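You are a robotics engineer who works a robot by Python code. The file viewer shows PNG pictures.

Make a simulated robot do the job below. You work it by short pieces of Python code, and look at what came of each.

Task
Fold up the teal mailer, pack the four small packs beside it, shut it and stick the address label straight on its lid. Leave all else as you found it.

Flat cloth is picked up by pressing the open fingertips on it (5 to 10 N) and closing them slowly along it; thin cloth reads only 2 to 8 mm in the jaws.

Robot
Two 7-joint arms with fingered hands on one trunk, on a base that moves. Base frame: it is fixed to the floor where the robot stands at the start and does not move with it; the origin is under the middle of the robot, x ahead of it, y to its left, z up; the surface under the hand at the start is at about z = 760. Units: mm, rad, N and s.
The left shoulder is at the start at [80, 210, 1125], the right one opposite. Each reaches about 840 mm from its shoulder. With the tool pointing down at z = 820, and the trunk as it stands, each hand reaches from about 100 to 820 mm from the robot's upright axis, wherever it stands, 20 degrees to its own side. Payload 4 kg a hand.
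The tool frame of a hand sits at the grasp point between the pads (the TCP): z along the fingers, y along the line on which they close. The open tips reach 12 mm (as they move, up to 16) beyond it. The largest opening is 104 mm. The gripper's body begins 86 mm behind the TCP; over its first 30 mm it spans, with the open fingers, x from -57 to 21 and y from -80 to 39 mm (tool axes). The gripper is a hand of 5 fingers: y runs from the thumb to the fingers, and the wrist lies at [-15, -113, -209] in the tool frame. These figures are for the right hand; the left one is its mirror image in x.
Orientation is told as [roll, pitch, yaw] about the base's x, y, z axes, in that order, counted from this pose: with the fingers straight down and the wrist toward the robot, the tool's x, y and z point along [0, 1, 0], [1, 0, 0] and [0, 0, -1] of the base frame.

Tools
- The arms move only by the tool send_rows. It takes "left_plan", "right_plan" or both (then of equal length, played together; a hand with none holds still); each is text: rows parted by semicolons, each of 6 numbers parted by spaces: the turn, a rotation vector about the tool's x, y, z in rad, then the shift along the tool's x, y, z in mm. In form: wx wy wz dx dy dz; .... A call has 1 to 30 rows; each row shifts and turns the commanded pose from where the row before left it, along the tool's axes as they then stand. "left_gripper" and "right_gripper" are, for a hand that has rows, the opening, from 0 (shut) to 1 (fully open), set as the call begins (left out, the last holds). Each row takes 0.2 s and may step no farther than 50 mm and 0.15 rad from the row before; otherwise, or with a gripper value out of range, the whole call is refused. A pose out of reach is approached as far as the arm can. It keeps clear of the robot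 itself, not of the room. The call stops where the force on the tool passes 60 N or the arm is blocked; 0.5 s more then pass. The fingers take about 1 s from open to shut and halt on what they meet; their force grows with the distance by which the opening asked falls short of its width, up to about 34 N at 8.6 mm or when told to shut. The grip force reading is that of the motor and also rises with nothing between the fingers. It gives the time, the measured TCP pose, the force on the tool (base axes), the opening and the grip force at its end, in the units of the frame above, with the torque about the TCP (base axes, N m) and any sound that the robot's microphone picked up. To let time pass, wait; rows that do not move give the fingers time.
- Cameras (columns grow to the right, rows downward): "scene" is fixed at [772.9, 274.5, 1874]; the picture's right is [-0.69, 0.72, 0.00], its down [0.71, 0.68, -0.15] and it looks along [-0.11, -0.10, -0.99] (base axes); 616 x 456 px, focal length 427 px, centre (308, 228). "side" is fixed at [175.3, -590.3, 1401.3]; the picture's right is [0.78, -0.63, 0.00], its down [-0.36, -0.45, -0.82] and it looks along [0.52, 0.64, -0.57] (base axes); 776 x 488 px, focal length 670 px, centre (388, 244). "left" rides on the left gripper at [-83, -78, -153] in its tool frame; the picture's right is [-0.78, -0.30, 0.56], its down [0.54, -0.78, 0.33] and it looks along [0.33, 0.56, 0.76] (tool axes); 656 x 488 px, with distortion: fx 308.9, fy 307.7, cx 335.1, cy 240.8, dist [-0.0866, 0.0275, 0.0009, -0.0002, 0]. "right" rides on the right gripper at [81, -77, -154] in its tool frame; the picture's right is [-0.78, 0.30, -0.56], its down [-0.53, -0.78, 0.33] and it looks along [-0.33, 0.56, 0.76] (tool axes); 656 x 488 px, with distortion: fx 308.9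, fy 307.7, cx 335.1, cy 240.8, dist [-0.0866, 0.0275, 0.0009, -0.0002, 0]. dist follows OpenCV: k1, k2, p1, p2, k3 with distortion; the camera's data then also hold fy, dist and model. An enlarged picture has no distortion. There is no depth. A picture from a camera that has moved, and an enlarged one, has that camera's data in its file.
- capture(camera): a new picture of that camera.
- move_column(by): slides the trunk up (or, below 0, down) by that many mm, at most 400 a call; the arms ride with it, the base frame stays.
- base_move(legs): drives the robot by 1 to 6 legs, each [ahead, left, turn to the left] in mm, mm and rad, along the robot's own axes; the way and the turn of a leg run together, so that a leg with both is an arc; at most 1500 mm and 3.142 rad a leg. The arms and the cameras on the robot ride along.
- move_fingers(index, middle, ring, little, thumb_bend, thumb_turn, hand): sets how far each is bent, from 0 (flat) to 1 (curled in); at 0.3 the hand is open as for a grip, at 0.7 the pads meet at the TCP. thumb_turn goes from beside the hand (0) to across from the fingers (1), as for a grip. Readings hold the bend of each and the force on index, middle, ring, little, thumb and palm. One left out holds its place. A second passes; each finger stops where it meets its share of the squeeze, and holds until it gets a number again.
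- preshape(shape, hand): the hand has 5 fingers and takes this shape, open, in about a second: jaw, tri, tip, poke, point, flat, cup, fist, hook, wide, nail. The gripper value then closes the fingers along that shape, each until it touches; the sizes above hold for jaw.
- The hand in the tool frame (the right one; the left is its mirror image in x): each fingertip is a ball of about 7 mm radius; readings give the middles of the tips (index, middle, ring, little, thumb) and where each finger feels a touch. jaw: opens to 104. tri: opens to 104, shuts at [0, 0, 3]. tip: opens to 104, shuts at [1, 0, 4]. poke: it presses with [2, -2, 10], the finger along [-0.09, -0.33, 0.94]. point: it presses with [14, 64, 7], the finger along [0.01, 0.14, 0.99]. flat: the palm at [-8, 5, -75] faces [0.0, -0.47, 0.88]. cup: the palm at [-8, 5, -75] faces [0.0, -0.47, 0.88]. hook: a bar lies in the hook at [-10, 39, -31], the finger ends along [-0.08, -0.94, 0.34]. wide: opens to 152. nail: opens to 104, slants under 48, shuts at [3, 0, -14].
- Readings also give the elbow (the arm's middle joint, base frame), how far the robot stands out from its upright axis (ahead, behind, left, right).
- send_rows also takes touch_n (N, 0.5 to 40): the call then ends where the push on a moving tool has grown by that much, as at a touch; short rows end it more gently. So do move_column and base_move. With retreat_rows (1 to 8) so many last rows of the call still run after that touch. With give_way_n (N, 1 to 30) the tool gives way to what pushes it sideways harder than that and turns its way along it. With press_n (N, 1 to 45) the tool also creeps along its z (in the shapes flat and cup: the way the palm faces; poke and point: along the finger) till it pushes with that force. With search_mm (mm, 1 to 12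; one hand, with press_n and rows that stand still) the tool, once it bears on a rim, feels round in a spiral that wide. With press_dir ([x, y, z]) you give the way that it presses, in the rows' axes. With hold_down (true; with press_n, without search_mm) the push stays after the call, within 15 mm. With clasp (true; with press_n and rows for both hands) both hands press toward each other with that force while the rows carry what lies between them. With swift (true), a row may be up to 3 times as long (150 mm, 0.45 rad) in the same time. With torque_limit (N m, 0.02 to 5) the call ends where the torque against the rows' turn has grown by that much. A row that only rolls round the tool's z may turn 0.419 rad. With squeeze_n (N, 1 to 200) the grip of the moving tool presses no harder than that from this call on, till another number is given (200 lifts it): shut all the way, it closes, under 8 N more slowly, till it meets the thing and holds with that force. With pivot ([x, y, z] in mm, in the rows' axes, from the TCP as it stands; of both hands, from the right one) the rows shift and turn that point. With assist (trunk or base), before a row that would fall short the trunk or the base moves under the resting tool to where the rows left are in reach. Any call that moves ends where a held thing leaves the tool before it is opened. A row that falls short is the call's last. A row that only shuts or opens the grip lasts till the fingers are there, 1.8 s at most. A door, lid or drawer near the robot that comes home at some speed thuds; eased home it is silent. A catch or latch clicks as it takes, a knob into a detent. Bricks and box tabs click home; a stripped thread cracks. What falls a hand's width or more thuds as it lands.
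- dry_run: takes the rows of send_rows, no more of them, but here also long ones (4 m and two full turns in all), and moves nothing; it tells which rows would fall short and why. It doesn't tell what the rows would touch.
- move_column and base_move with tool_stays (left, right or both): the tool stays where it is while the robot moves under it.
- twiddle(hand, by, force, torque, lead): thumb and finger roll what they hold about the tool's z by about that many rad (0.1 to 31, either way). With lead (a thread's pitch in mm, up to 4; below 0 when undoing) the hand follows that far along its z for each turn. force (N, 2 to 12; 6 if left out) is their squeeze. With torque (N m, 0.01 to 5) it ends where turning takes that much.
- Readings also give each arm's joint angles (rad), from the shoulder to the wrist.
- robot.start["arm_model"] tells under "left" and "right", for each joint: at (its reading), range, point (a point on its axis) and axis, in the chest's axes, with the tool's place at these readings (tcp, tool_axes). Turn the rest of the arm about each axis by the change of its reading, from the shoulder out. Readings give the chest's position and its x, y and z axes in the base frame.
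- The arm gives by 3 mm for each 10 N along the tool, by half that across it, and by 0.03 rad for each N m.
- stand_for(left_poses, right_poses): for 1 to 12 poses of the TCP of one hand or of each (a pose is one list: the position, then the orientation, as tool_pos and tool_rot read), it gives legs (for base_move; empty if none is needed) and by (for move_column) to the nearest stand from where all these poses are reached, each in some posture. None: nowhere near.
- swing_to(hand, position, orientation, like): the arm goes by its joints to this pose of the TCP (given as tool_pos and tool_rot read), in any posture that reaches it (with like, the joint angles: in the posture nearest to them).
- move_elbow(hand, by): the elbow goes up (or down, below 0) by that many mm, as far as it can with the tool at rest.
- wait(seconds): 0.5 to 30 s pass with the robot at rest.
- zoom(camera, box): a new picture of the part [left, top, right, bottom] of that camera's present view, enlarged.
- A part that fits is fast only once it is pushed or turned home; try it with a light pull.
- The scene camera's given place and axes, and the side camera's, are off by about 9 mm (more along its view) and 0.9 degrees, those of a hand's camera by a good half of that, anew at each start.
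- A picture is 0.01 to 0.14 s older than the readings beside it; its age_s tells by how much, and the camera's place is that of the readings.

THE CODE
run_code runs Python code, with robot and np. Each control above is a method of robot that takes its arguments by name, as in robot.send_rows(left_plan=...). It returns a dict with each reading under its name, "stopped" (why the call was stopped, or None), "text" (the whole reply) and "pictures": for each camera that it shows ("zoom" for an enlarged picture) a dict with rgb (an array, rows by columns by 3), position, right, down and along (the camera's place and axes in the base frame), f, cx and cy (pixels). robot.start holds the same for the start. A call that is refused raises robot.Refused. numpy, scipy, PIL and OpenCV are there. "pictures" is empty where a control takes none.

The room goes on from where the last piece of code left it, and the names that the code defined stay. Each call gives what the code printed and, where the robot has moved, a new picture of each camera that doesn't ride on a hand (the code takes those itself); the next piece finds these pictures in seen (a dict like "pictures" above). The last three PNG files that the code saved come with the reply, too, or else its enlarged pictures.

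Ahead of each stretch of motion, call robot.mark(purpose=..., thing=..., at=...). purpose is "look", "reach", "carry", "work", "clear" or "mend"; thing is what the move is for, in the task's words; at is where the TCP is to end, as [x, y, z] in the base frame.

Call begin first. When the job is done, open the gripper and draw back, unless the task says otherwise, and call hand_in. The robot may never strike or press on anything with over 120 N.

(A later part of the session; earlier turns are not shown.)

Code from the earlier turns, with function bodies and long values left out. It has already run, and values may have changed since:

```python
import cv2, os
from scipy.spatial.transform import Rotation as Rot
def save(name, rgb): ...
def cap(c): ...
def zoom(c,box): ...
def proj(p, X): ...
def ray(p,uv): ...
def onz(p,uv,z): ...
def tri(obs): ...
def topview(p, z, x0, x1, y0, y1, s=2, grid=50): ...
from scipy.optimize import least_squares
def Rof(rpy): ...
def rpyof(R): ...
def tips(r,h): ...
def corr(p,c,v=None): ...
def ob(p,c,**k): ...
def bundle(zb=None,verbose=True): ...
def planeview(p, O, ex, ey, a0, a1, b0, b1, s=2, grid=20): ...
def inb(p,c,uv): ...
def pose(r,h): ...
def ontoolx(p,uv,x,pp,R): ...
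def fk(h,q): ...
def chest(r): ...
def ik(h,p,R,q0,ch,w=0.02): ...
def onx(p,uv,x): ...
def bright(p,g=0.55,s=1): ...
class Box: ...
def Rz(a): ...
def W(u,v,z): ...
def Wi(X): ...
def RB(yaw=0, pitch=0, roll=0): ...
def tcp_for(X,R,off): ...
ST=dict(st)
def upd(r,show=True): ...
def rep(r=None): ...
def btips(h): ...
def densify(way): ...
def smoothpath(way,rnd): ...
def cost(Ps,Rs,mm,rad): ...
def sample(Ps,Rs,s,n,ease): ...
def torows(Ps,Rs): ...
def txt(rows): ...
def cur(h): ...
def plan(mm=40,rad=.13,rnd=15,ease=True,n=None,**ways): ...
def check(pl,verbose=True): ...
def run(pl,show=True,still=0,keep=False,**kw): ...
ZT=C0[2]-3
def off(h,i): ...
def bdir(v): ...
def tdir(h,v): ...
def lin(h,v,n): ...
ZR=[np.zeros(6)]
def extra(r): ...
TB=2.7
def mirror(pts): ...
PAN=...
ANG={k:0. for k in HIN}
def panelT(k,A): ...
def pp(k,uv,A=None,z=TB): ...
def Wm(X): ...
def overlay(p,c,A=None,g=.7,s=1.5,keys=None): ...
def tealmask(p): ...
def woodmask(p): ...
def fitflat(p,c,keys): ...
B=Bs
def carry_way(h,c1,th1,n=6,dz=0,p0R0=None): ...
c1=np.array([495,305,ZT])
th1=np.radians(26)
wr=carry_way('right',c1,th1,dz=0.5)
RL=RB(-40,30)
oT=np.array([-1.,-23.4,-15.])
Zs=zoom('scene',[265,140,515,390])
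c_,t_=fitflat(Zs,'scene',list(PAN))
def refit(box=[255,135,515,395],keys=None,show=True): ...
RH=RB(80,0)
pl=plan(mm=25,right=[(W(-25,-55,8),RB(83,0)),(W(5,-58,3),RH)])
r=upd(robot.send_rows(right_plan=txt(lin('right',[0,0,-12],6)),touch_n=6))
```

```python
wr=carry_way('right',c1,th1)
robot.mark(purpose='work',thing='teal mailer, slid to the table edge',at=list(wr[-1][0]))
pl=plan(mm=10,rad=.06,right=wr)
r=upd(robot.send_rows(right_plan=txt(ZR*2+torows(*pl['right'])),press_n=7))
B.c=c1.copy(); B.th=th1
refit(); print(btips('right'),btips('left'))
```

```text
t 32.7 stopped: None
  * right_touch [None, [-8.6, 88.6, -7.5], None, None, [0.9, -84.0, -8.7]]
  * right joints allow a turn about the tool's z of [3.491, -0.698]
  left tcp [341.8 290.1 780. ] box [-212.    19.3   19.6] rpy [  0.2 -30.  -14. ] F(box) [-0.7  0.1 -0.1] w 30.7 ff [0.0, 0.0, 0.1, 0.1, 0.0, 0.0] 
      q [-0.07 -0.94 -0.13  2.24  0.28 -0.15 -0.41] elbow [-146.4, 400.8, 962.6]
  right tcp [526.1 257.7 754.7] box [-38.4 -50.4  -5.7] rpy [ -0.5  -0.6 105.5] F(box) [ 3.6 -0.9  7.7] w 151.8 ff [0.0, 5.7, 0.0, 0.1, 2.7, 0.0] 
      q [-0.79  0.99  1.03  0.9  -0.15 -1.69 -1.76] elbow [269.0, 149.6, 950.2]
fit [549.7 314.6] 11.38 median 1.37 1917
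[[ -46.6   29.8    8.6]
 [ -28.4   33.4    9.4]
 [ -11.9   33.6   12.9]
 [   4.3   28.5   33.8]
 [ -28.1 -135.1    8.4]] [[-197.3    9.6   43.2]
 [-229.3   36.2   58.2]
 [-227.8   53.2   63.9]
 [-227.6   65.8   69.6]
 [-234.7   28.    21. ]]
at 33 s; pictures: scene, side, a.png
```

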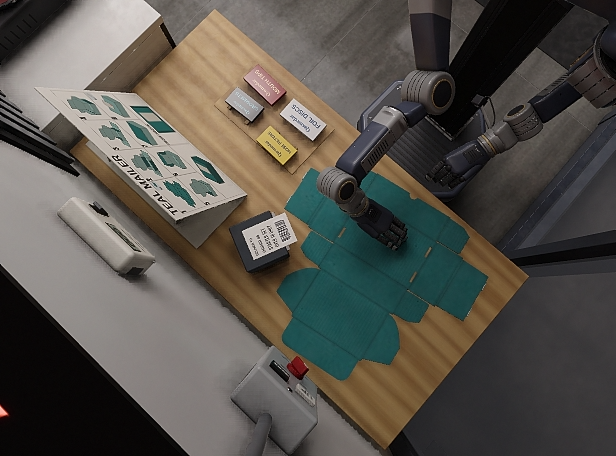

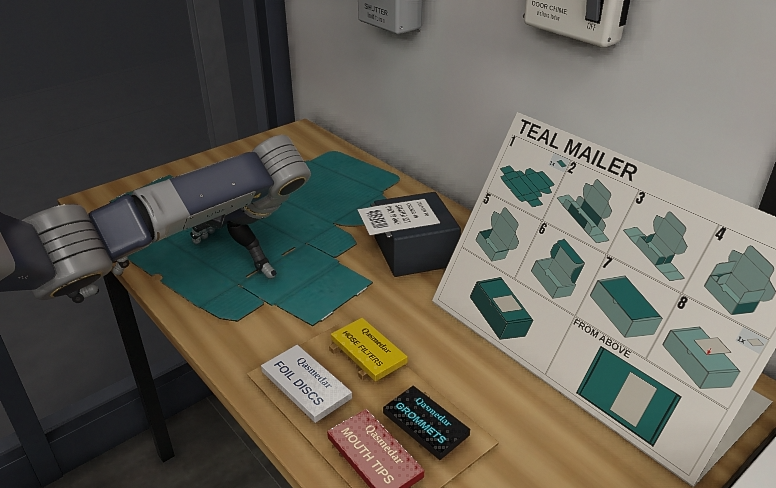

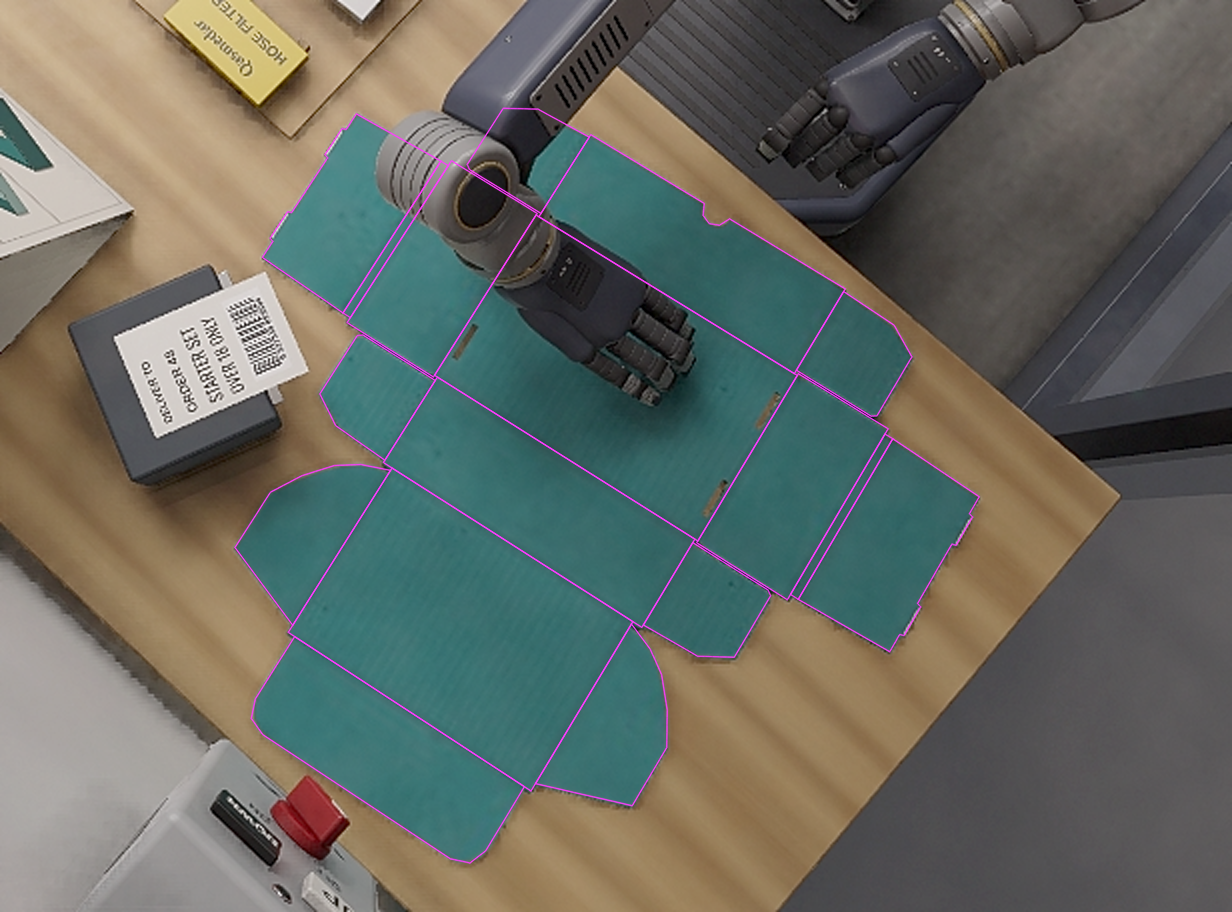

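```python
def rot_about(h,X,axis,ang,n=1,base=None):
    p0,R0=base or cur(h); out=[]
    for t in np.linspace(0,1,n+1)[1:]:
        d=Rot.from_rotvec(np.asarray(axis,float)*np.radians(ang)*t).as_matrix(); out.append((X+d@(p0-X),d@R0))
    return out
piv=tips(ST,'right')[4]
wr=rot_about('right',piv,pose(ST,'right')[1][:,0],-4)
oI=off('left',0); print(oI, 'fingers z after', (wr[-1][0]+wr[-1][1]@off('right',1))[2]-ZT)
RL=RB(-8,-12)
pl=plan(right=wr,left=[(W(-120,130,70),RB(-25,15)),(tcp_for(W(70,235,45),RL,oI),RL),(tcp_for(W(81,235,14),RL,oI),RL)],rnd=12)
check(pl)
robot.mark(purpose='reach',thing='teal mailer, far edge of the left flap',at=list(tcp_for(W(81,235,8),RL,oI)))
r=run(pl,show=False)
r=upd(robot.send_rows(left_plan=txt(lin('left',[0,0,-10],5)),touch_n=2.5)); print(btips('left'),btips('right'))
```

```text
[ -1.8  23.4 -13.8] fingers z after 21.097380125429368
right 11 rows; max err 0.0 0.0 elbow ymax 147.0 wrist ymax 150.0 elbow zmin 953.0 q end [-0.78  1.    1.09  0.89 -0.14 -1.71 -1.79]
left 11 rows; max err 0.0 0.0 elbow ymax 419.0 wrist ymax 572.0 elbow zmin 825.0 q end [ 0.1   0.67  0.59  1.34 -0.12 -1.54 -0.61]
every row is in reach
left fingertips at the last pose, as now bent (base frame): [[581.0, 562.0, 775.0], [561.0, 572.0, 814.0], [559.0, 588.0, 823.0], [559.0, 599.0, 830.0], [536.0, 560.0, 787.0]]
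right fingertips at the last pose, as now bent (base frame): [[496.0, 334.0, 777.0], [513.0, 341.0, 777.0], [529.0, 344.0, 780.0], [547.0, 341.0, 800.0], [548.0, 176.0, 766.0]]
t 37.2 stopped: stopped in row 5 (left hand): the force on the tool changed by as much as was asked; the commanded pose now lies on the row's line, as far along as the tool got
  * left_touch [[-4.7, 27.3, -6.8], None, None, None, None]
  * right_touch [None, None, None, None, [0.0, -83.7, -8.0]]
  * left joints allow a turn about the tool's z of [1.396, -2.269]
  * stopped in row 5 (left hand) the force on the tool changed by as much as was asked; the commanded pose now lies on the row's line, as far along as the tool got
  left tcp [556.  562.1 758.1] box [ 55.  241.3  -2.3] rpy [ 0.1 12.   3.3] F(box) [-0.2 -0.2  1.1] w 30.7 ff [0.8, 0.0, 0.0, 0.0, 0.0, 0.1] 
      q [-0.02  0.71  0.8   1.35 -0.22 -1.52 -0.7 ] elbow [296.0, 365.7, 887.3]
  right tcp [523.9 257.2 758.2] box [-36.6 -51.2  -2.2] rpy [  0.1  -2.9 106.3] F(box) [ 0.5 -0.2  0.8] w 151.8 ff [0.0, 0.1, 0.0, 0.0, 1.5, 0.0] 
      q [-0.78  0.99  1.04  0.91 -0.13 -1.72 -1.77] elbow [270.9, 146.3, 952.7]
[[ 79.5 236.2   7.1]
 [ 61.9 249.1  44.4]
 [ 63.7 265.   52.6]
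 [ 65.2 276.3  60.3]
 [ 35.  243.1  17.7]] [[ -49.8   28.9   15.4]
 [ -32.8   31.2   14.7]
 [ -15.    33.    19.4]
 [   1.5   27.4   39.9]
 [ -29.6 -134.7    8.6]]
at 37 s; pictures: scene, side
```

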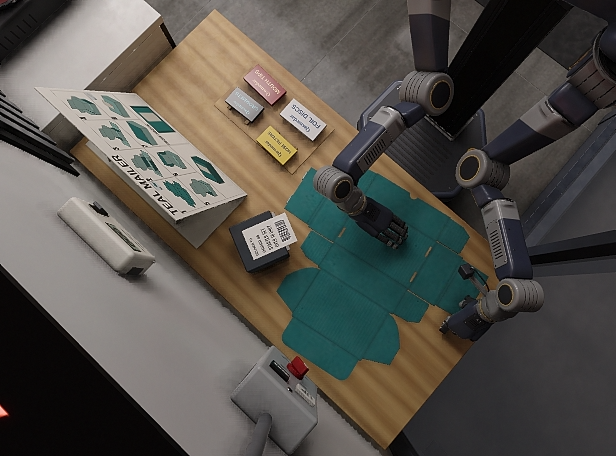

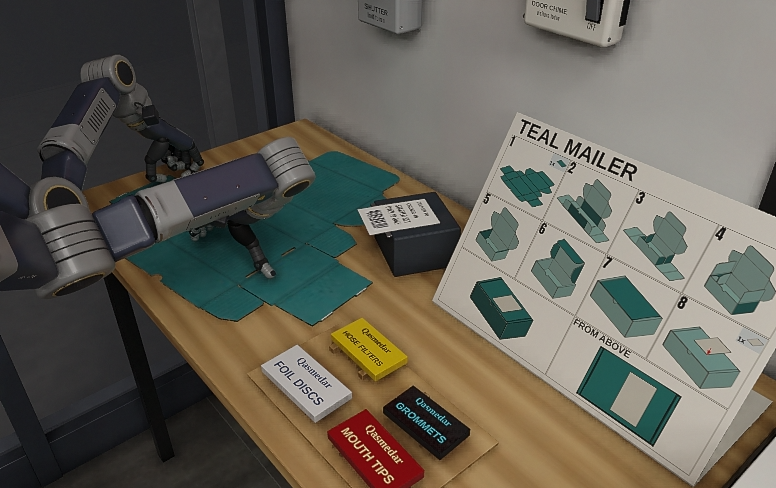

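```python
r=upd(robot.send_rows(right_plan=txt(ZR*2),press_n=4,hold_down=True),False)
piv=tips(ST,'right')[4]; Xi=tips(ST,'left')[0]; p0,R0=pose(ST,'left')
way=[]
for a in np.linspace(0,18,7)[1:]:
    way.append((p0+(piv+Rz(np.radians(a))@(Xi-piv)-Xi)*[1,1,0],R0))
robot.mark(purpose='work',thing='teal mailer, slid to the table edge',at=list(way[-1][0]))
pl=plan(mm=12,left=way)
r=run(pl,press_n=2,press_dir=list(tdir('left',[0,0,-1])))
d=Rz(np.radians(17)); B.c=piv*[1,1,0]+d@(B.c-piv*[1,1,0]); B.th+=np.radians(17)
refit(); print(btips('right'),btips('left'))
```

```text
t 40.8 stopped: None
  * left_touch [[-5.5, 24.3, -6.7], None, None, None, None]
  * right_still pressing with 4
  * right_touch [None, None, None, None, [-0.5, -84.9, -9.8]]
  * left joints allow a turn about the tool's z of [0.698, -3.665]
  left tcp [435.  553.1 757.1] box [-65.4 256.4  -3.3] rpy [ 0.1 12.   3.3] F(box) [ 1.2 -0.3  1.4] w 31.3 ff [1.7, 0.0, 0.0, 0.1, 0.0, 0.1] 
      q [-0.12  0.38  0.9   1.8   0.   -1.7  -0.74] elbow [204.6, 354.7, 842.1]
  right tcp [525.2 258.1 756.8] box [-35.1 -50.6  -3.6] rpy [ -0.1  -2.7 106.2] F(box) [ 0.1 -0.1  3.8] w 151.8 ff [0.1, 0.1, 0.0, 0.1, 3.4, 0.0] 
      q [-0.78  0.99  1.04  0.9  -0.13 -1.72 -1.77] elbow [269.1, 146.1, 951.8]
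fit [507.8 307.9] 28.37 median 1.06 1347
[[   2.5   28.5   13.7]
 [  19.4   25.8   13. ]
 [  37.    22.3   17.8]
 [  51.    12.1   38.3]
 [ -25.9 -134.6    9.7]] [[ 74.6 238.    5.5]
 [ 61.3 255.7  43.4]
 [ 67.6 270.4  51.6]
 [ 72.4 280.9  59.3]
 [ 33.8 257.9  16.7]]
at 41 s; pictures: scene, side, a.png
```

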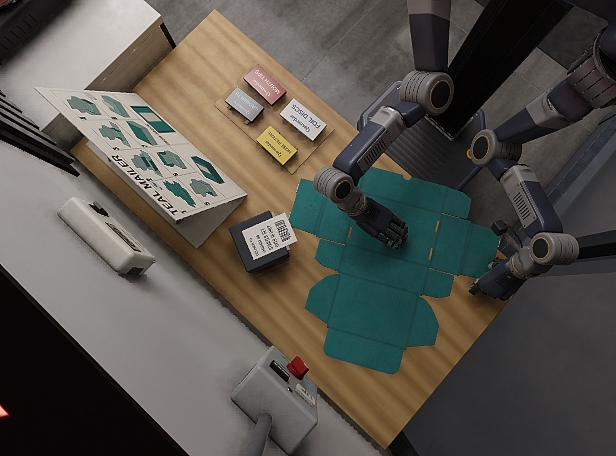

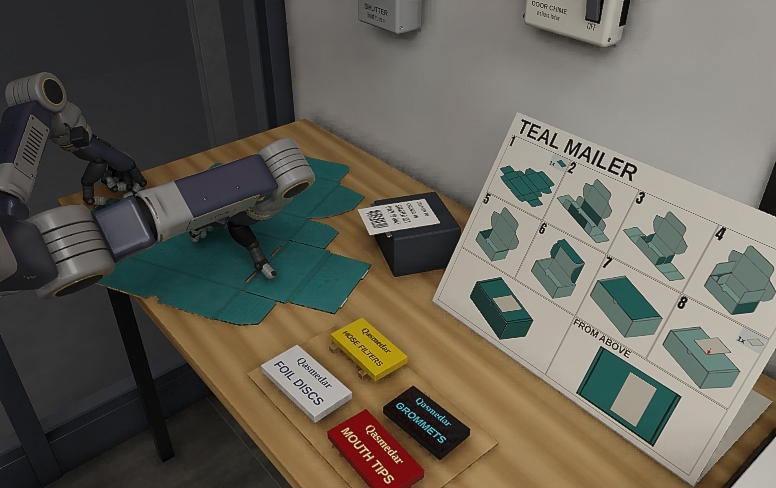

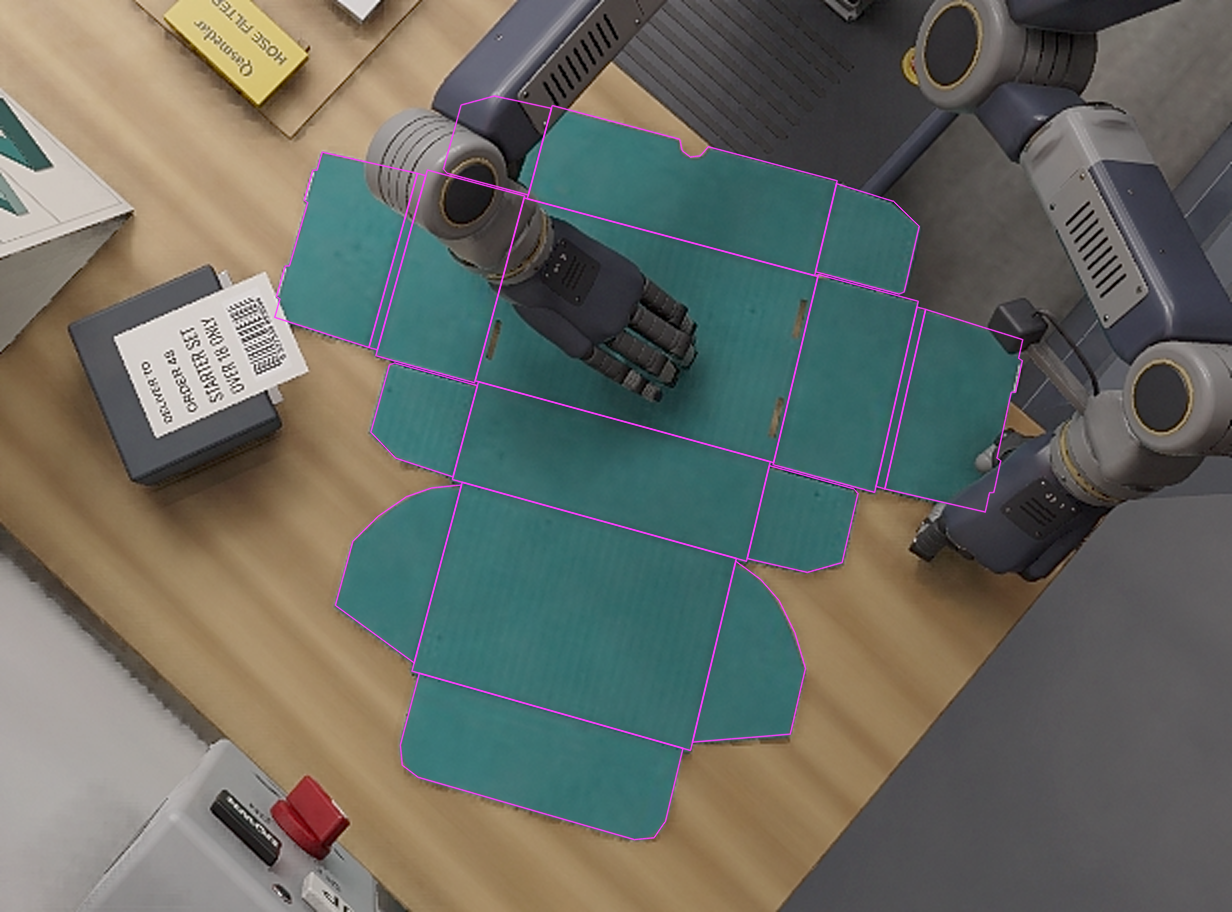

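```python
def chain(base,tip,L,k,sgn):
    base=np.array(base,float); tip=np.array(tip,float)
    def pts(x):
        a=np.array([x[0],x[0]+sgn*x[1],x[0]+sgn*x[1]*(1+k)]); return base[1:]+np.cumsum(np.c_[np.sin(a),np.cos(a)]*np.array(L)[:,None],0)
    s=least_squares(lambda x:pts(x)[-1]-tip[1:],[-sgn*.5,.6],bounds=([-3,-.2],[3,2.4])); q=pts(s.x); q[-1]=tip[1:]
    return np.r_[[base],np.c_[np.linspace(base[0],tip[0],4)[1:],q]]
_hm={}
def handmodel(h,ft=None):
    ft=np.array(ft if ft is not None else ST[h+'_fingertips'],float); key=(h,ft.tobytes())
    if key in _hm: return _hm[key]
    m=np.array([1 if h=='right' else -1,1,1.]); S=[]; N=[]
    def add(n,c,r): S.append(np.r_[np.array(c,float)*m,r]); N.append(n)
    for n,c,r in [('palm',(2,12,-88),20),('palm',(-18,12,-90),20),('palm',(-38,6,-92),19),('palm',(0,-22,-106),22),('palm',(-35,-22,-108),22),('thenar',(0,-38,-78),18),('ring',(-15,-57,-133),40),('wrist',(-15,-85,-171),43),('wrist',(-15,-113,-209),55),('cam',(81,-77,-160),24),('cam',(45,-70,-148),10)]: add(n,c,r)
    for i,(n,b,L) in enumerate([('index',(11,24,-78),(44,25,20)),('middle',(-10,27,-79),(47,27,20)),('ringf',(-29,25,-79),(45,26,20)),('little',(-46,19,-81),(36,20,18))]):
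        c=chain(b,ft[i]*m,L,.45,-1)
        for j in range(3):
            for t in (.33,.67,1): add(n+('_tip' if (j==2 and t==1) else ''),c[j]+(c[j+1]-c[j])*t,7.3 if (j==2 and t>.5) else 9.5)
    c=chain((0,-36,-80),ft[4]*m,(27,32,25),1.6,1)
    for j in range(3):
        for t in (.33,.67,1): add('thumb'+('_tip' if (j==2 and t==1) else ''),c[j]+(c[j+1]-c[j])*t,[14,10.5,8.3][j])
    _hm[key]=(np.array(S),N); return _hm[key]
def spheres(h,p,R,ft=None):
    S,N=handmodel(h,ft); return S[:,:3]@R.T+p,S[:,3],N
def panel_dist(X,k,A):
    Rk,tk=panelT(k,A); Q=(Wi(X)-tk)@Rk; poly=np.array(PAN[k],np.float32)
    d2=np.array([max(0,-cv2.pointPolygonTest(poly,(float(q[0]),float(q[1])),True)) for q in Q])
    return np.hypot(d2,np.maximum(0,np.abs(Q[:,2]-TB/2)-TB/2))
DISP=np.array([[705,50],[748,166],[852,124],[808,10]],np.float32)
def clear(h,p,R,A=None,ft=None,other=None,thr=6,skip=(),label=''):
    X,rr,N=spheres(h,p,R,ft); out={}
    def note(k,d):
        for i in np.nonzero(d<thr)[0]: out[(N[i],k)]=min(out.get((N[i],k),99),round(float(d[i])))
    for k in PAN:
        if k not in skip: note(k,panel_dist(X,k,A or ANG)-rr)
    ex=361+.028*(640-X[:,1]); note('table',np.hypot(np.maximum(0,ex-X[:,0]),np.maximum(0,X[:,2]-ZT))-rr)
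    note('GLASS',715+.03*(X[:,0]-400)-X[:,1]-rr); note('WALL',935-X[:,0]-rr)
    LB=np.array([[679,88],[705,50],[808,10],[852,124],[748,166],[708,159]],np.float32)
    note('DISP',np.hypot([max(0,-cv2.pointPolygonTest(LB,(float(x),float(y)),True)) for x,y,_ in X],np.maximum(0,X[:,2]-839))-rr-5)
    o='left' if h=='right' else 'right'; X2,r2,N2=spheres(o,*(other or pose(ST,o)))
    D=np.linalg.norm(X[:,None]-X2[None],axis=2)-rr[:,None]-r2[None]
    i,j=np.unravel_index(D.argmin(),D.shape); print(label,'hands %d (%s-%s)'%(D[i,j],N[i],N2[j]),{a+'/'+b:v for (a,b),v in out.items()})
def A_(**k): a=dict(ANG); a.update(k); return a
HOLD=(W(5,-58,-2),RB(85,0))
oT=np.array([-1.,-23.4,-15.])
def frontpose(phi):
    f=np.radians(phi); r=np.interp(phi,[0,40,120],[60,61,63]); d=9.6
    X=W(-71.5-r*np.cos(f)-d*np.sin(f),85,1.35+r*np.sin(f)-d*np.cos(f)); R=RB(-40,np.interp(phi,[0,90],[30,12]))
    return tcp_for(X,R,oT),R
for phi in (-2,20,45,70,95,120): clear('left',*frontpose(phi),A_(front=max(phi,0)),other=HOLD,label=phi)
clear('right',*HOLD,A_(front=120),other=frontpose(120))
```

```text
-2 hands 84 (index-index) {'index_tip/front': 2, 'thumb/front': -1, 'thumb_tip/front': 2, 'thumb/efL': 2, 'index_tip/table': 5}
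20 hands 83 (index-index) {'thumb/front': 2, 'thumb_tip/front': 0, 'thumb/efL': 6}
45 hands 74 (index-index) {'thumb/front': 4, 'thumb_tip/front': 0}
70 hands 59 (index-index) {'thumb/front': 6, 'thumb_tip/front': 0}
95 hands 43 (index-index) {'thumb_tip/front': 0}
120 hands 30 (index-middle) {'thumb_tip/front': 0}
 hands 30 (middle-index) {'index_tip/base': 1, 'middle_tip/base': 1, 'ringf_tip/base': 5, 'thumb_tip/oR': 4, 'index_tip/table': 4, 'middle_tip/table': 3}
at 41 s; pictures: none, as the robot has not moved
```

```python
RL=RB(-40,30)
pL,R0=pose(ST,'left'); pr,Rr=pose(ST,'right')
wl=[(pL+bdir([3,0,25]),R0),(W(-60,170,50),RB(-35,10)),(tcp_for(W(-158,90,35),RL,oT),RL),(tcp_for(W(-168,88,10),RL,oT),RL),(tcp_for(W(-166,87,-11),RL,oT),RL),(tcp_for(W(-150,86,-11),RL,oT),RL)]
wr=[(pr+[0,0,6],Rr),(W(5,-58,2),RB(85,0)),(W(5,-58,-2),RB(85,0))]
pl=plan(mm=35,left=wl,right=wr,rnd=5)
for i in range(len(pl['left'][0])-5,len(pl['left'][0])): clear('left',pl['left'][0][i],pl['left'][1][i],other=HOLD,label=i)
check(pl)
```

```text
7 hands 106 (index-index) {}
8 hands 108 (index-index) {}
9 hands 117 (index-index) {}
10 hands 118 (index-index) {'index_tip/front': 5}
11 hands 102 (index-index) {'index_tip/front': 1, 'thumb_tip/front': 3, 'index_tip/table': 4}
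left 11 rows; max err 0.0 0.0 elbow ymax 407.0 wrist ymax 565.0 elbow zmin 825.0 q end [-0.1  -0.83 -0.06  2.12  0.33 -0.13 -0.39]
right 11 rows; max err 0.0 0.0 elbow ymax 147.0 wrist ymax 161.0 elbow zmin 953.0 q end [-0.69  1.08  1.    0.69 -0.22 -1.69 -1.84]
every row is in reach
left fingertips at the last pose, as now bent (base frame): [[376.0, 303.0, 773.0], [339.0, 322.0, 788.0], [336.0, 339.0, 793.0], [334.0, 351.0, 799.0], [336.0, 312.0, 750.0]]
right fingertips at the last pose, as now bent (base frame): [[501.0, 331.0, 772.0], [516.0, 339.0, 771.0], [532.0, 345.0, 775.0], [550.0, 346.0, 795.0], [572.0, 181.0, 773.0]]
at 41 s; pictures: scene, side
```

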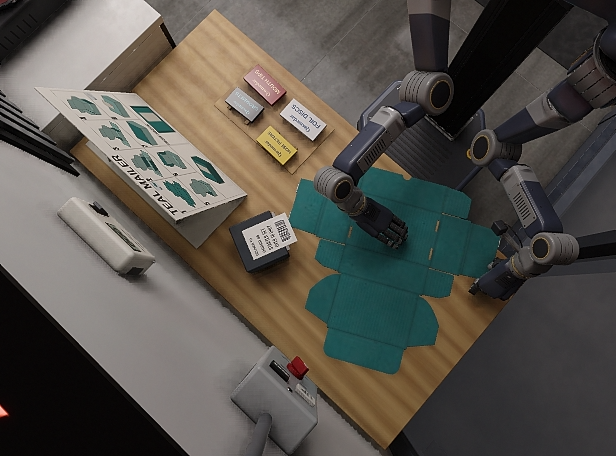

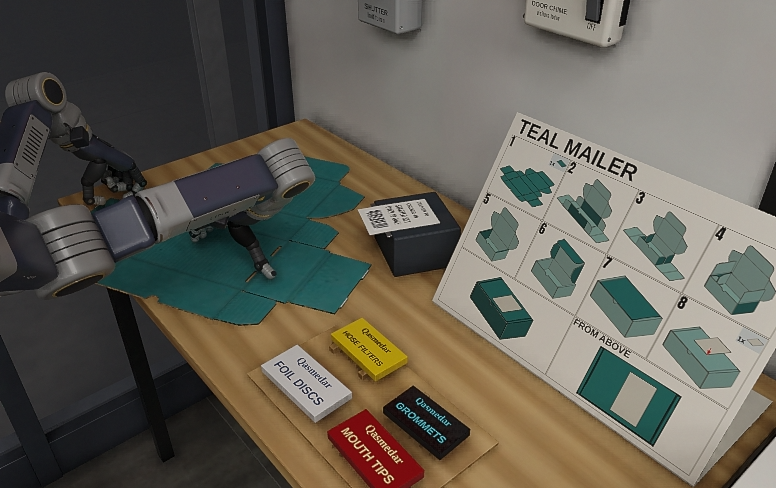

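```python
def plan(mm=42,rad=.135,rnd=12,a0=10,a1=6,g=.5,n=None,**ways):
    D={}
    for h,way in ways.items():
        Ps,Rs=smoothpath([cur(h)]+[(np.array(p,float),R) for p,R in way],rnd)
        d=np.linalg.norm(np.diff(Ps,axis=0),axis=1); a=(Rs[:-1].inv()*Rs[1:]).magnitude()
        e=np.maximum(d,a*300); L=np.cumsum(e)-e/2; v=np.minimum(45,np.minimum(a0+g*1.6*L,a1+g*(e.sum()-L)))
        D[h]=(Ps,Rs,np.r_[0,np.cumsum(np.maximum.reduce([d/mm,a/rad,e/v,np.full_like(d,1e-6)]))])
    N=max(1,max(int(np.ceil(d[2][-1])) for d in D.values()),n or 1)
    return {h:sample(*D[h],N,False) for h in D}
pl=plan(left=wl,right=wr,rnd=4)
for i in range(len(pl['left'][0])-5,len(pl['left'][0])): clear('left',pl['left'][0][i],pl['left'][1][i],other=HOLD,label=i)
robot.mark(purpose='reach',thing='teal mailer front wall',at=list(wl[-1][0]))
r=run(pl,show=False)
robot.mark(purpose='work',thing='teal mailer base, held down',at=list(W(5,-58,-6)))
r=upd(robot.send_rows(right_plan=txt(ZR*2),press_n=14,hold_down=True)); print(btips('left'),btips('right'))
L8=zoom('left',[290,220,450,410])
```

```text
8 hands 113 (index-index) {}
9 hands 120 (index-index) {}
10 hands 118 (index-index) {}
11 hands 109 (index-index) {'index_tip/front': 1, 'index_tip/table': 4}
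12 hands 102 (index-index) {'index_tip/front': 1, 'thumb_tip/front': 3, 'index_tip/table': 4}
t 44.6 stopped: None
  * left_mean force [0.39, 0.04, -0.04]
  * right_mean force [-0.32, -1.07, 9.69]
  * right_still pressing with 14
  * right_touch [None, [-7.8, 87.6, -8.3], None, None, [0.3, -83.9, -10.4]]
  * right joints allow a turn about the tool's z of [3.491, -0.349]
  left tcp [362.7 307.1 750.1] box [-128.    68.3  -10.3] rpy [  0.  -30.  -11.5] F(box) [-0.   0.8 -0.3] w 31.2 ff [0.0, 0.0, 0.1, 0.0, 0.0, 0.0] 
      q [-0.11 -0.83 -0.06  2.12  0.2  -0.13 -0.26] elbow [-122.3, 406.6, 936.5]
  right tcp [539.4 258.5 754.6] box [  4.3 -58.4  -5.8] rpy [ -0.5  -1.  113.3] F(box) [-0.5 -1.4 13.2] w 151.8 ff [0.1, 7.0, 0.0, 0.0, 6.8, 0.1] 
      q [-0.68  1.05  0.96  0.69 -0.16 -1.68 -1.84] elbow [295.5, 134.8, 967.4]
[[-120.7   58.9   12.9]
 [-143.2   92.3   28.2]
 [-137.4  108.3   34. ]
 [-134.1  120.5   39.6]
 [-150.5   85.6   -8.9]] [[   4.9   25.     9.2]
 [  23.    24.4    9.7]
 [  40.1   21.5   13.3]
 [  55.3   13.8   34.1]
 [  -3.3 -142.3    9.1]]
at 45 s; pictures: scene, side, 100_zoom.png
```

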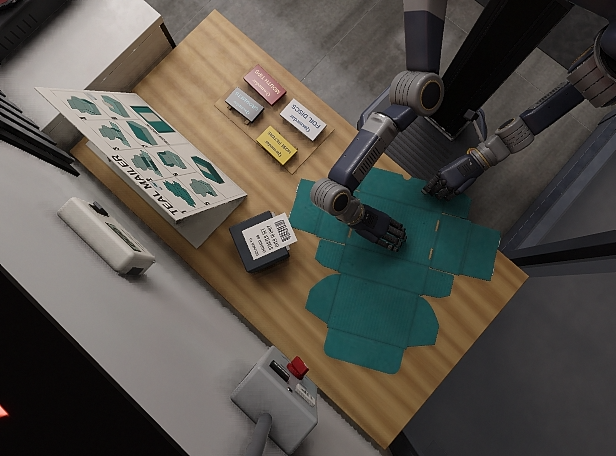

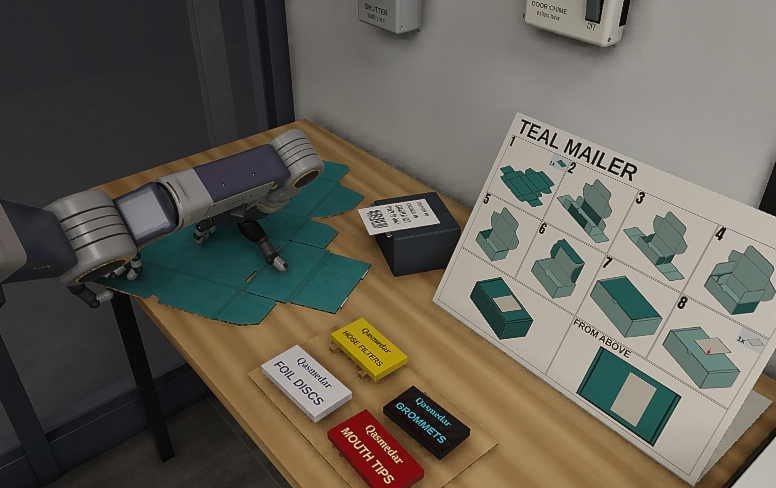

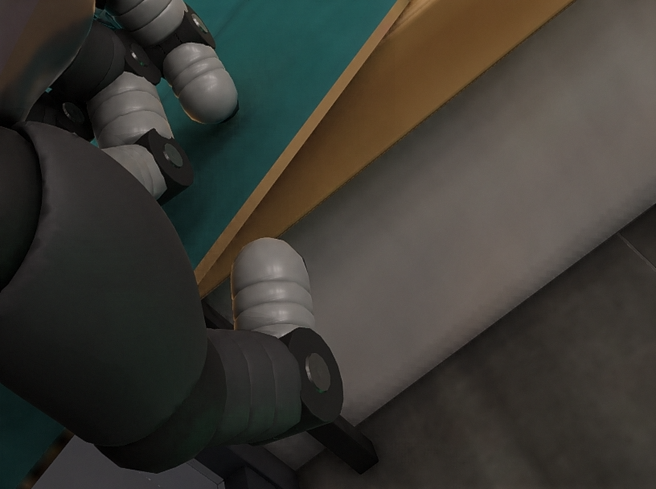

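```python
robot.mark(purpose='work',thing='teal mailer front wall',at=list(frontpose(120)[0]))
pl=plan(mm=14,a0=6,a1=8,rnd=3,left=[frontpose(a) for a in (-2,5,15,25,35,45,55,65)])
r=run(pl,keep=True,still=2); print(btips('left')[4])
ANG['front']=65
Zs=zoom('scene',[350,140,510,260]); save('a.png',overlay(Zs,'scene',s=1.6)); Lx=cap('left'); save('b.png',overlay(Lx,'left',s=1.6)); Rx=cap('right'); save('c.png',overlay(Rx,'right',s=1.6))
```

```text
t 46.8 stopped: None
  * left_mean force [-2.63, -0.26, -4.28]
  * left_touch [None, None, None, None, [0.8, -18.3, -16.5]]
  * right_mean force [-0.2, 1.0, 13.61]
  * right_still pressing with 14
  * right_touch [None, [-8.3, 89.1, -7.0], None, None, [1.1, -84.6, -10.3]]
  * left joints allow a turn about the tool's z of [1.396, -1.396]
  left tcp [402.3 327.5 803.9] box [-83.5  67.4  43.5] rpy [ -0.1 -17.3 -11.6] F(box) [-2.3  1.2 -3.9] w 31.4 ff [0.1, 0.0, 0.0, 0.0, 4.2, 0.0] 
      q [-0.05 -0.47  0.01  2.33  0.17 -0.92 -0.19] elbow [-44.9, 391.4, 867.7]
  right tcp [540.1 260.8 754.1] box [  6.  -56.7  -6.3] rpy [ -0.5  -0.8 113.1] F(box) [ 0.7  1.  12.1] w 151.8 ff [0.1, 7.0, 0.1, 0.0, 5.8, 0.0] 
      q [-0.68  1.06  0.96  0.69 -0.16 -1.68 -1.83] elbow [295.5, 134.8, 967.4]
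[-105.5   83.6   50.8]
at 47 s; pictures: scene, side, a.png, b.png, c.png
```

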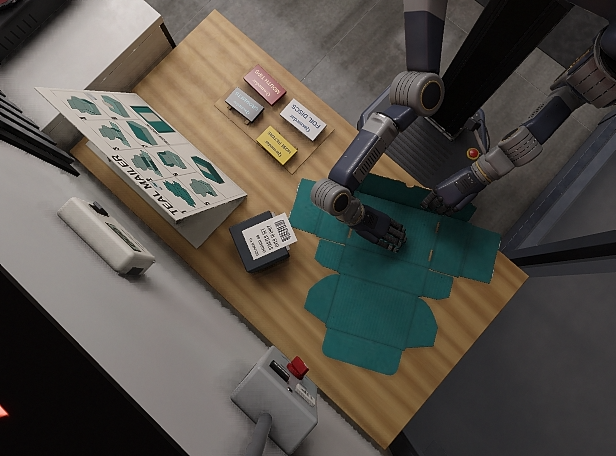

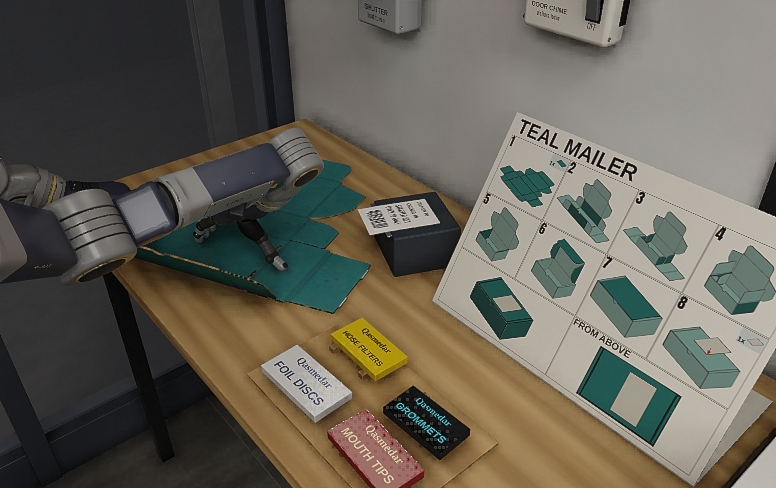

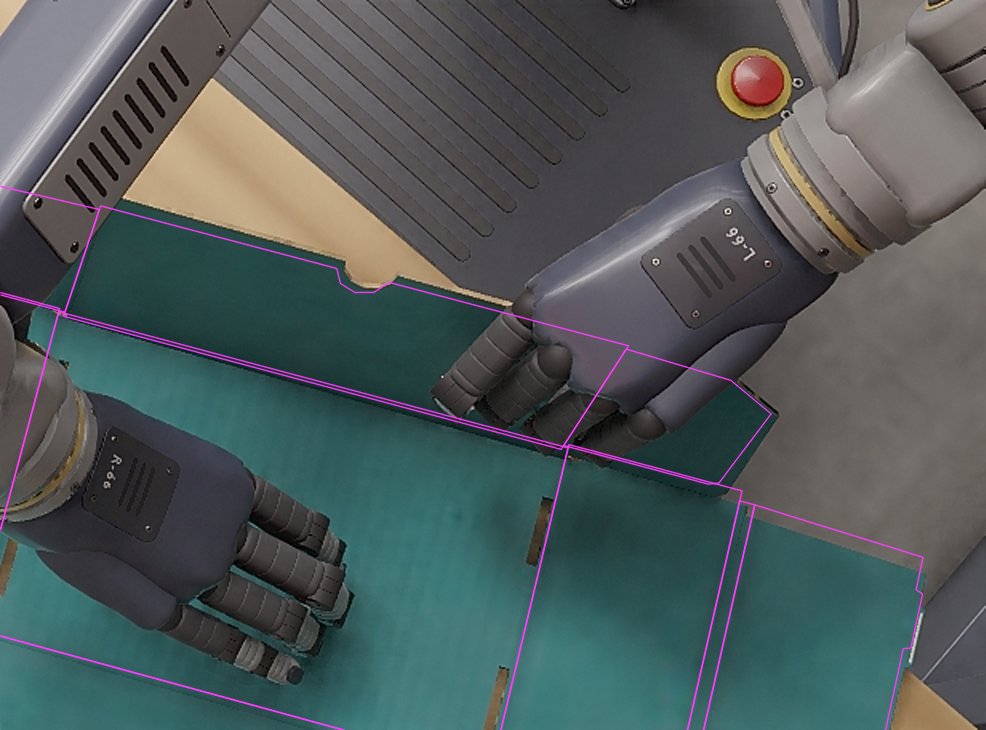

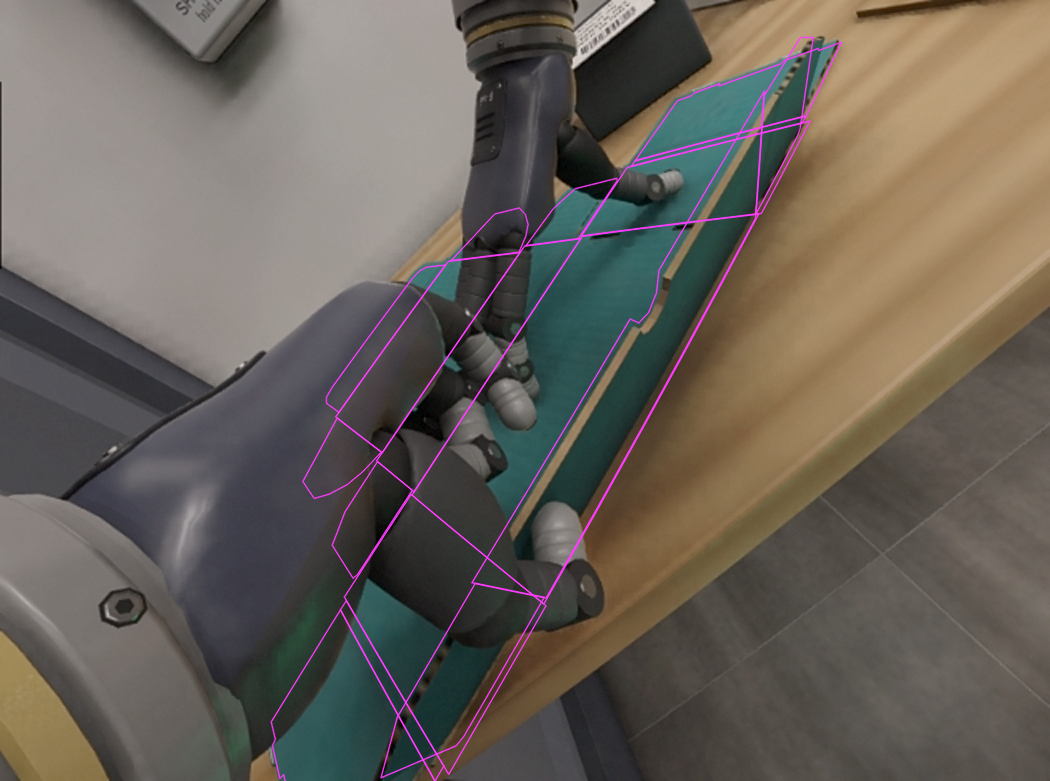

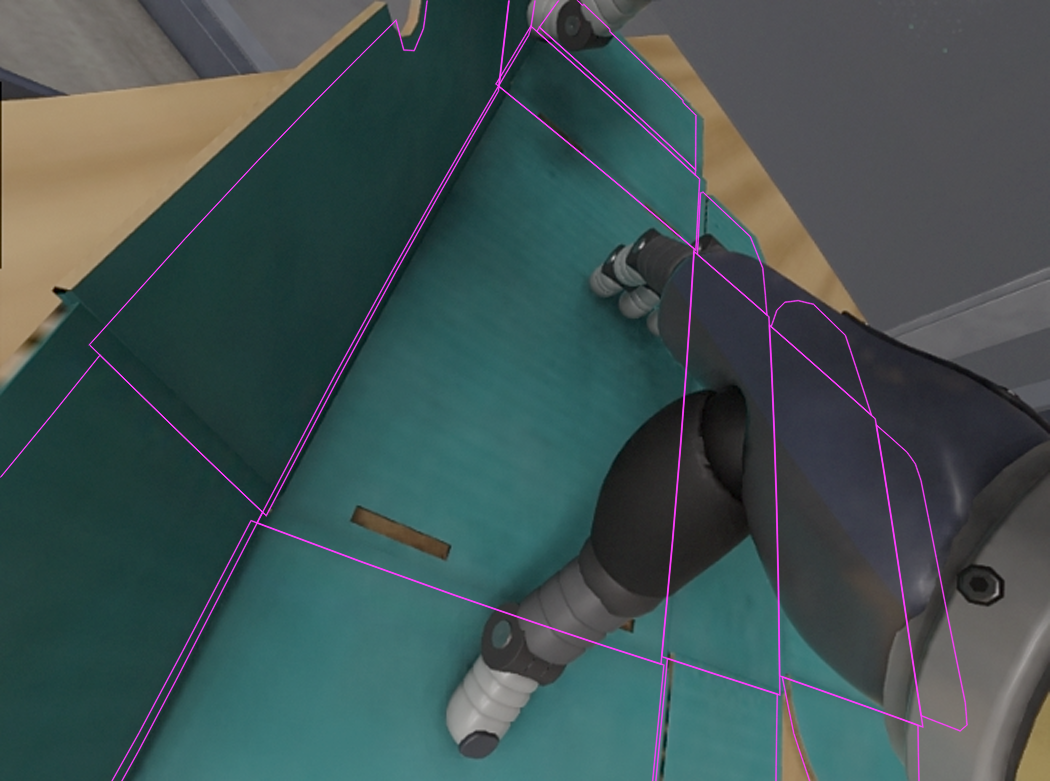

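```python
r=upd(robot.send_rows(right_plan=txt(ZR*1),press_n=24,hold_down=True),False)
pl=plan(mm=14,a0=8,a1=5,rnd=3,left=[frontpose(a) for a in (75,85,95,105,115,124)])
r=run(pl,keep=True,still=2); print(btips('left')[4])
ANG['front']=120
Zs=zoom('scene',[350,140,510,260]); save('a.png',overlay(Zs,'scene',s=1.6)); Lx=cap('left'); save('b.png',overlay(Lx,'left',s=1.6)); Rx=cap('right'); save('c.png',overlay(Rx,'right',s=1.6))
```

```text
t 49.5 stopped: None
  * left_mean force [-2.89, -1.66, 0.25]
  * left_touch [None, None, None, None, [2.2, -17.4, -7.6]]
  * right_mean force [0.27, 0.87, 22.84]
  * right_still pressing with 24
  * right_touch [None, [-8.0, 87.9, -7.7], None, None, [-0.3, -83.6, -11.6]]
  * left joints allow a turn about the tool's z of [4.014, -1.571]
  left tcp [454.4 356.8 811.1] box [-23.7  68.4  50.7] rpy [ -0.1 -12.7 -11.5] F(box) [-3.3 -0.9  1.3] w 31.1 ff [0.1, 0.0, 0.0, 0.1, 3.1, 0.0] 
      q [-0.01 -0.13  0.11  2.19  0.25 -1.23 -0.27] elbow [51.6, 381.0, 831.2]
  right tcp [540.6 261.4 753.9] box [  6.8 -56.5  -6.5] rpy [ -0.8  -1.3 112.7] F(box) [ 1.2  1.2 23.2] w 151.8 ff [0.0, 12.1, 0.0, 0.0, 11.0, 0.1] 
      q [-0.67  1.05  0.96  0.69 -0.15 -1.67 -1.83] elbow [295.5, 134.8, 967.4]
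[-44.7  84.2  61.7]
at 50 s; pictures: scene, side, a.png, b.png, c.png
```

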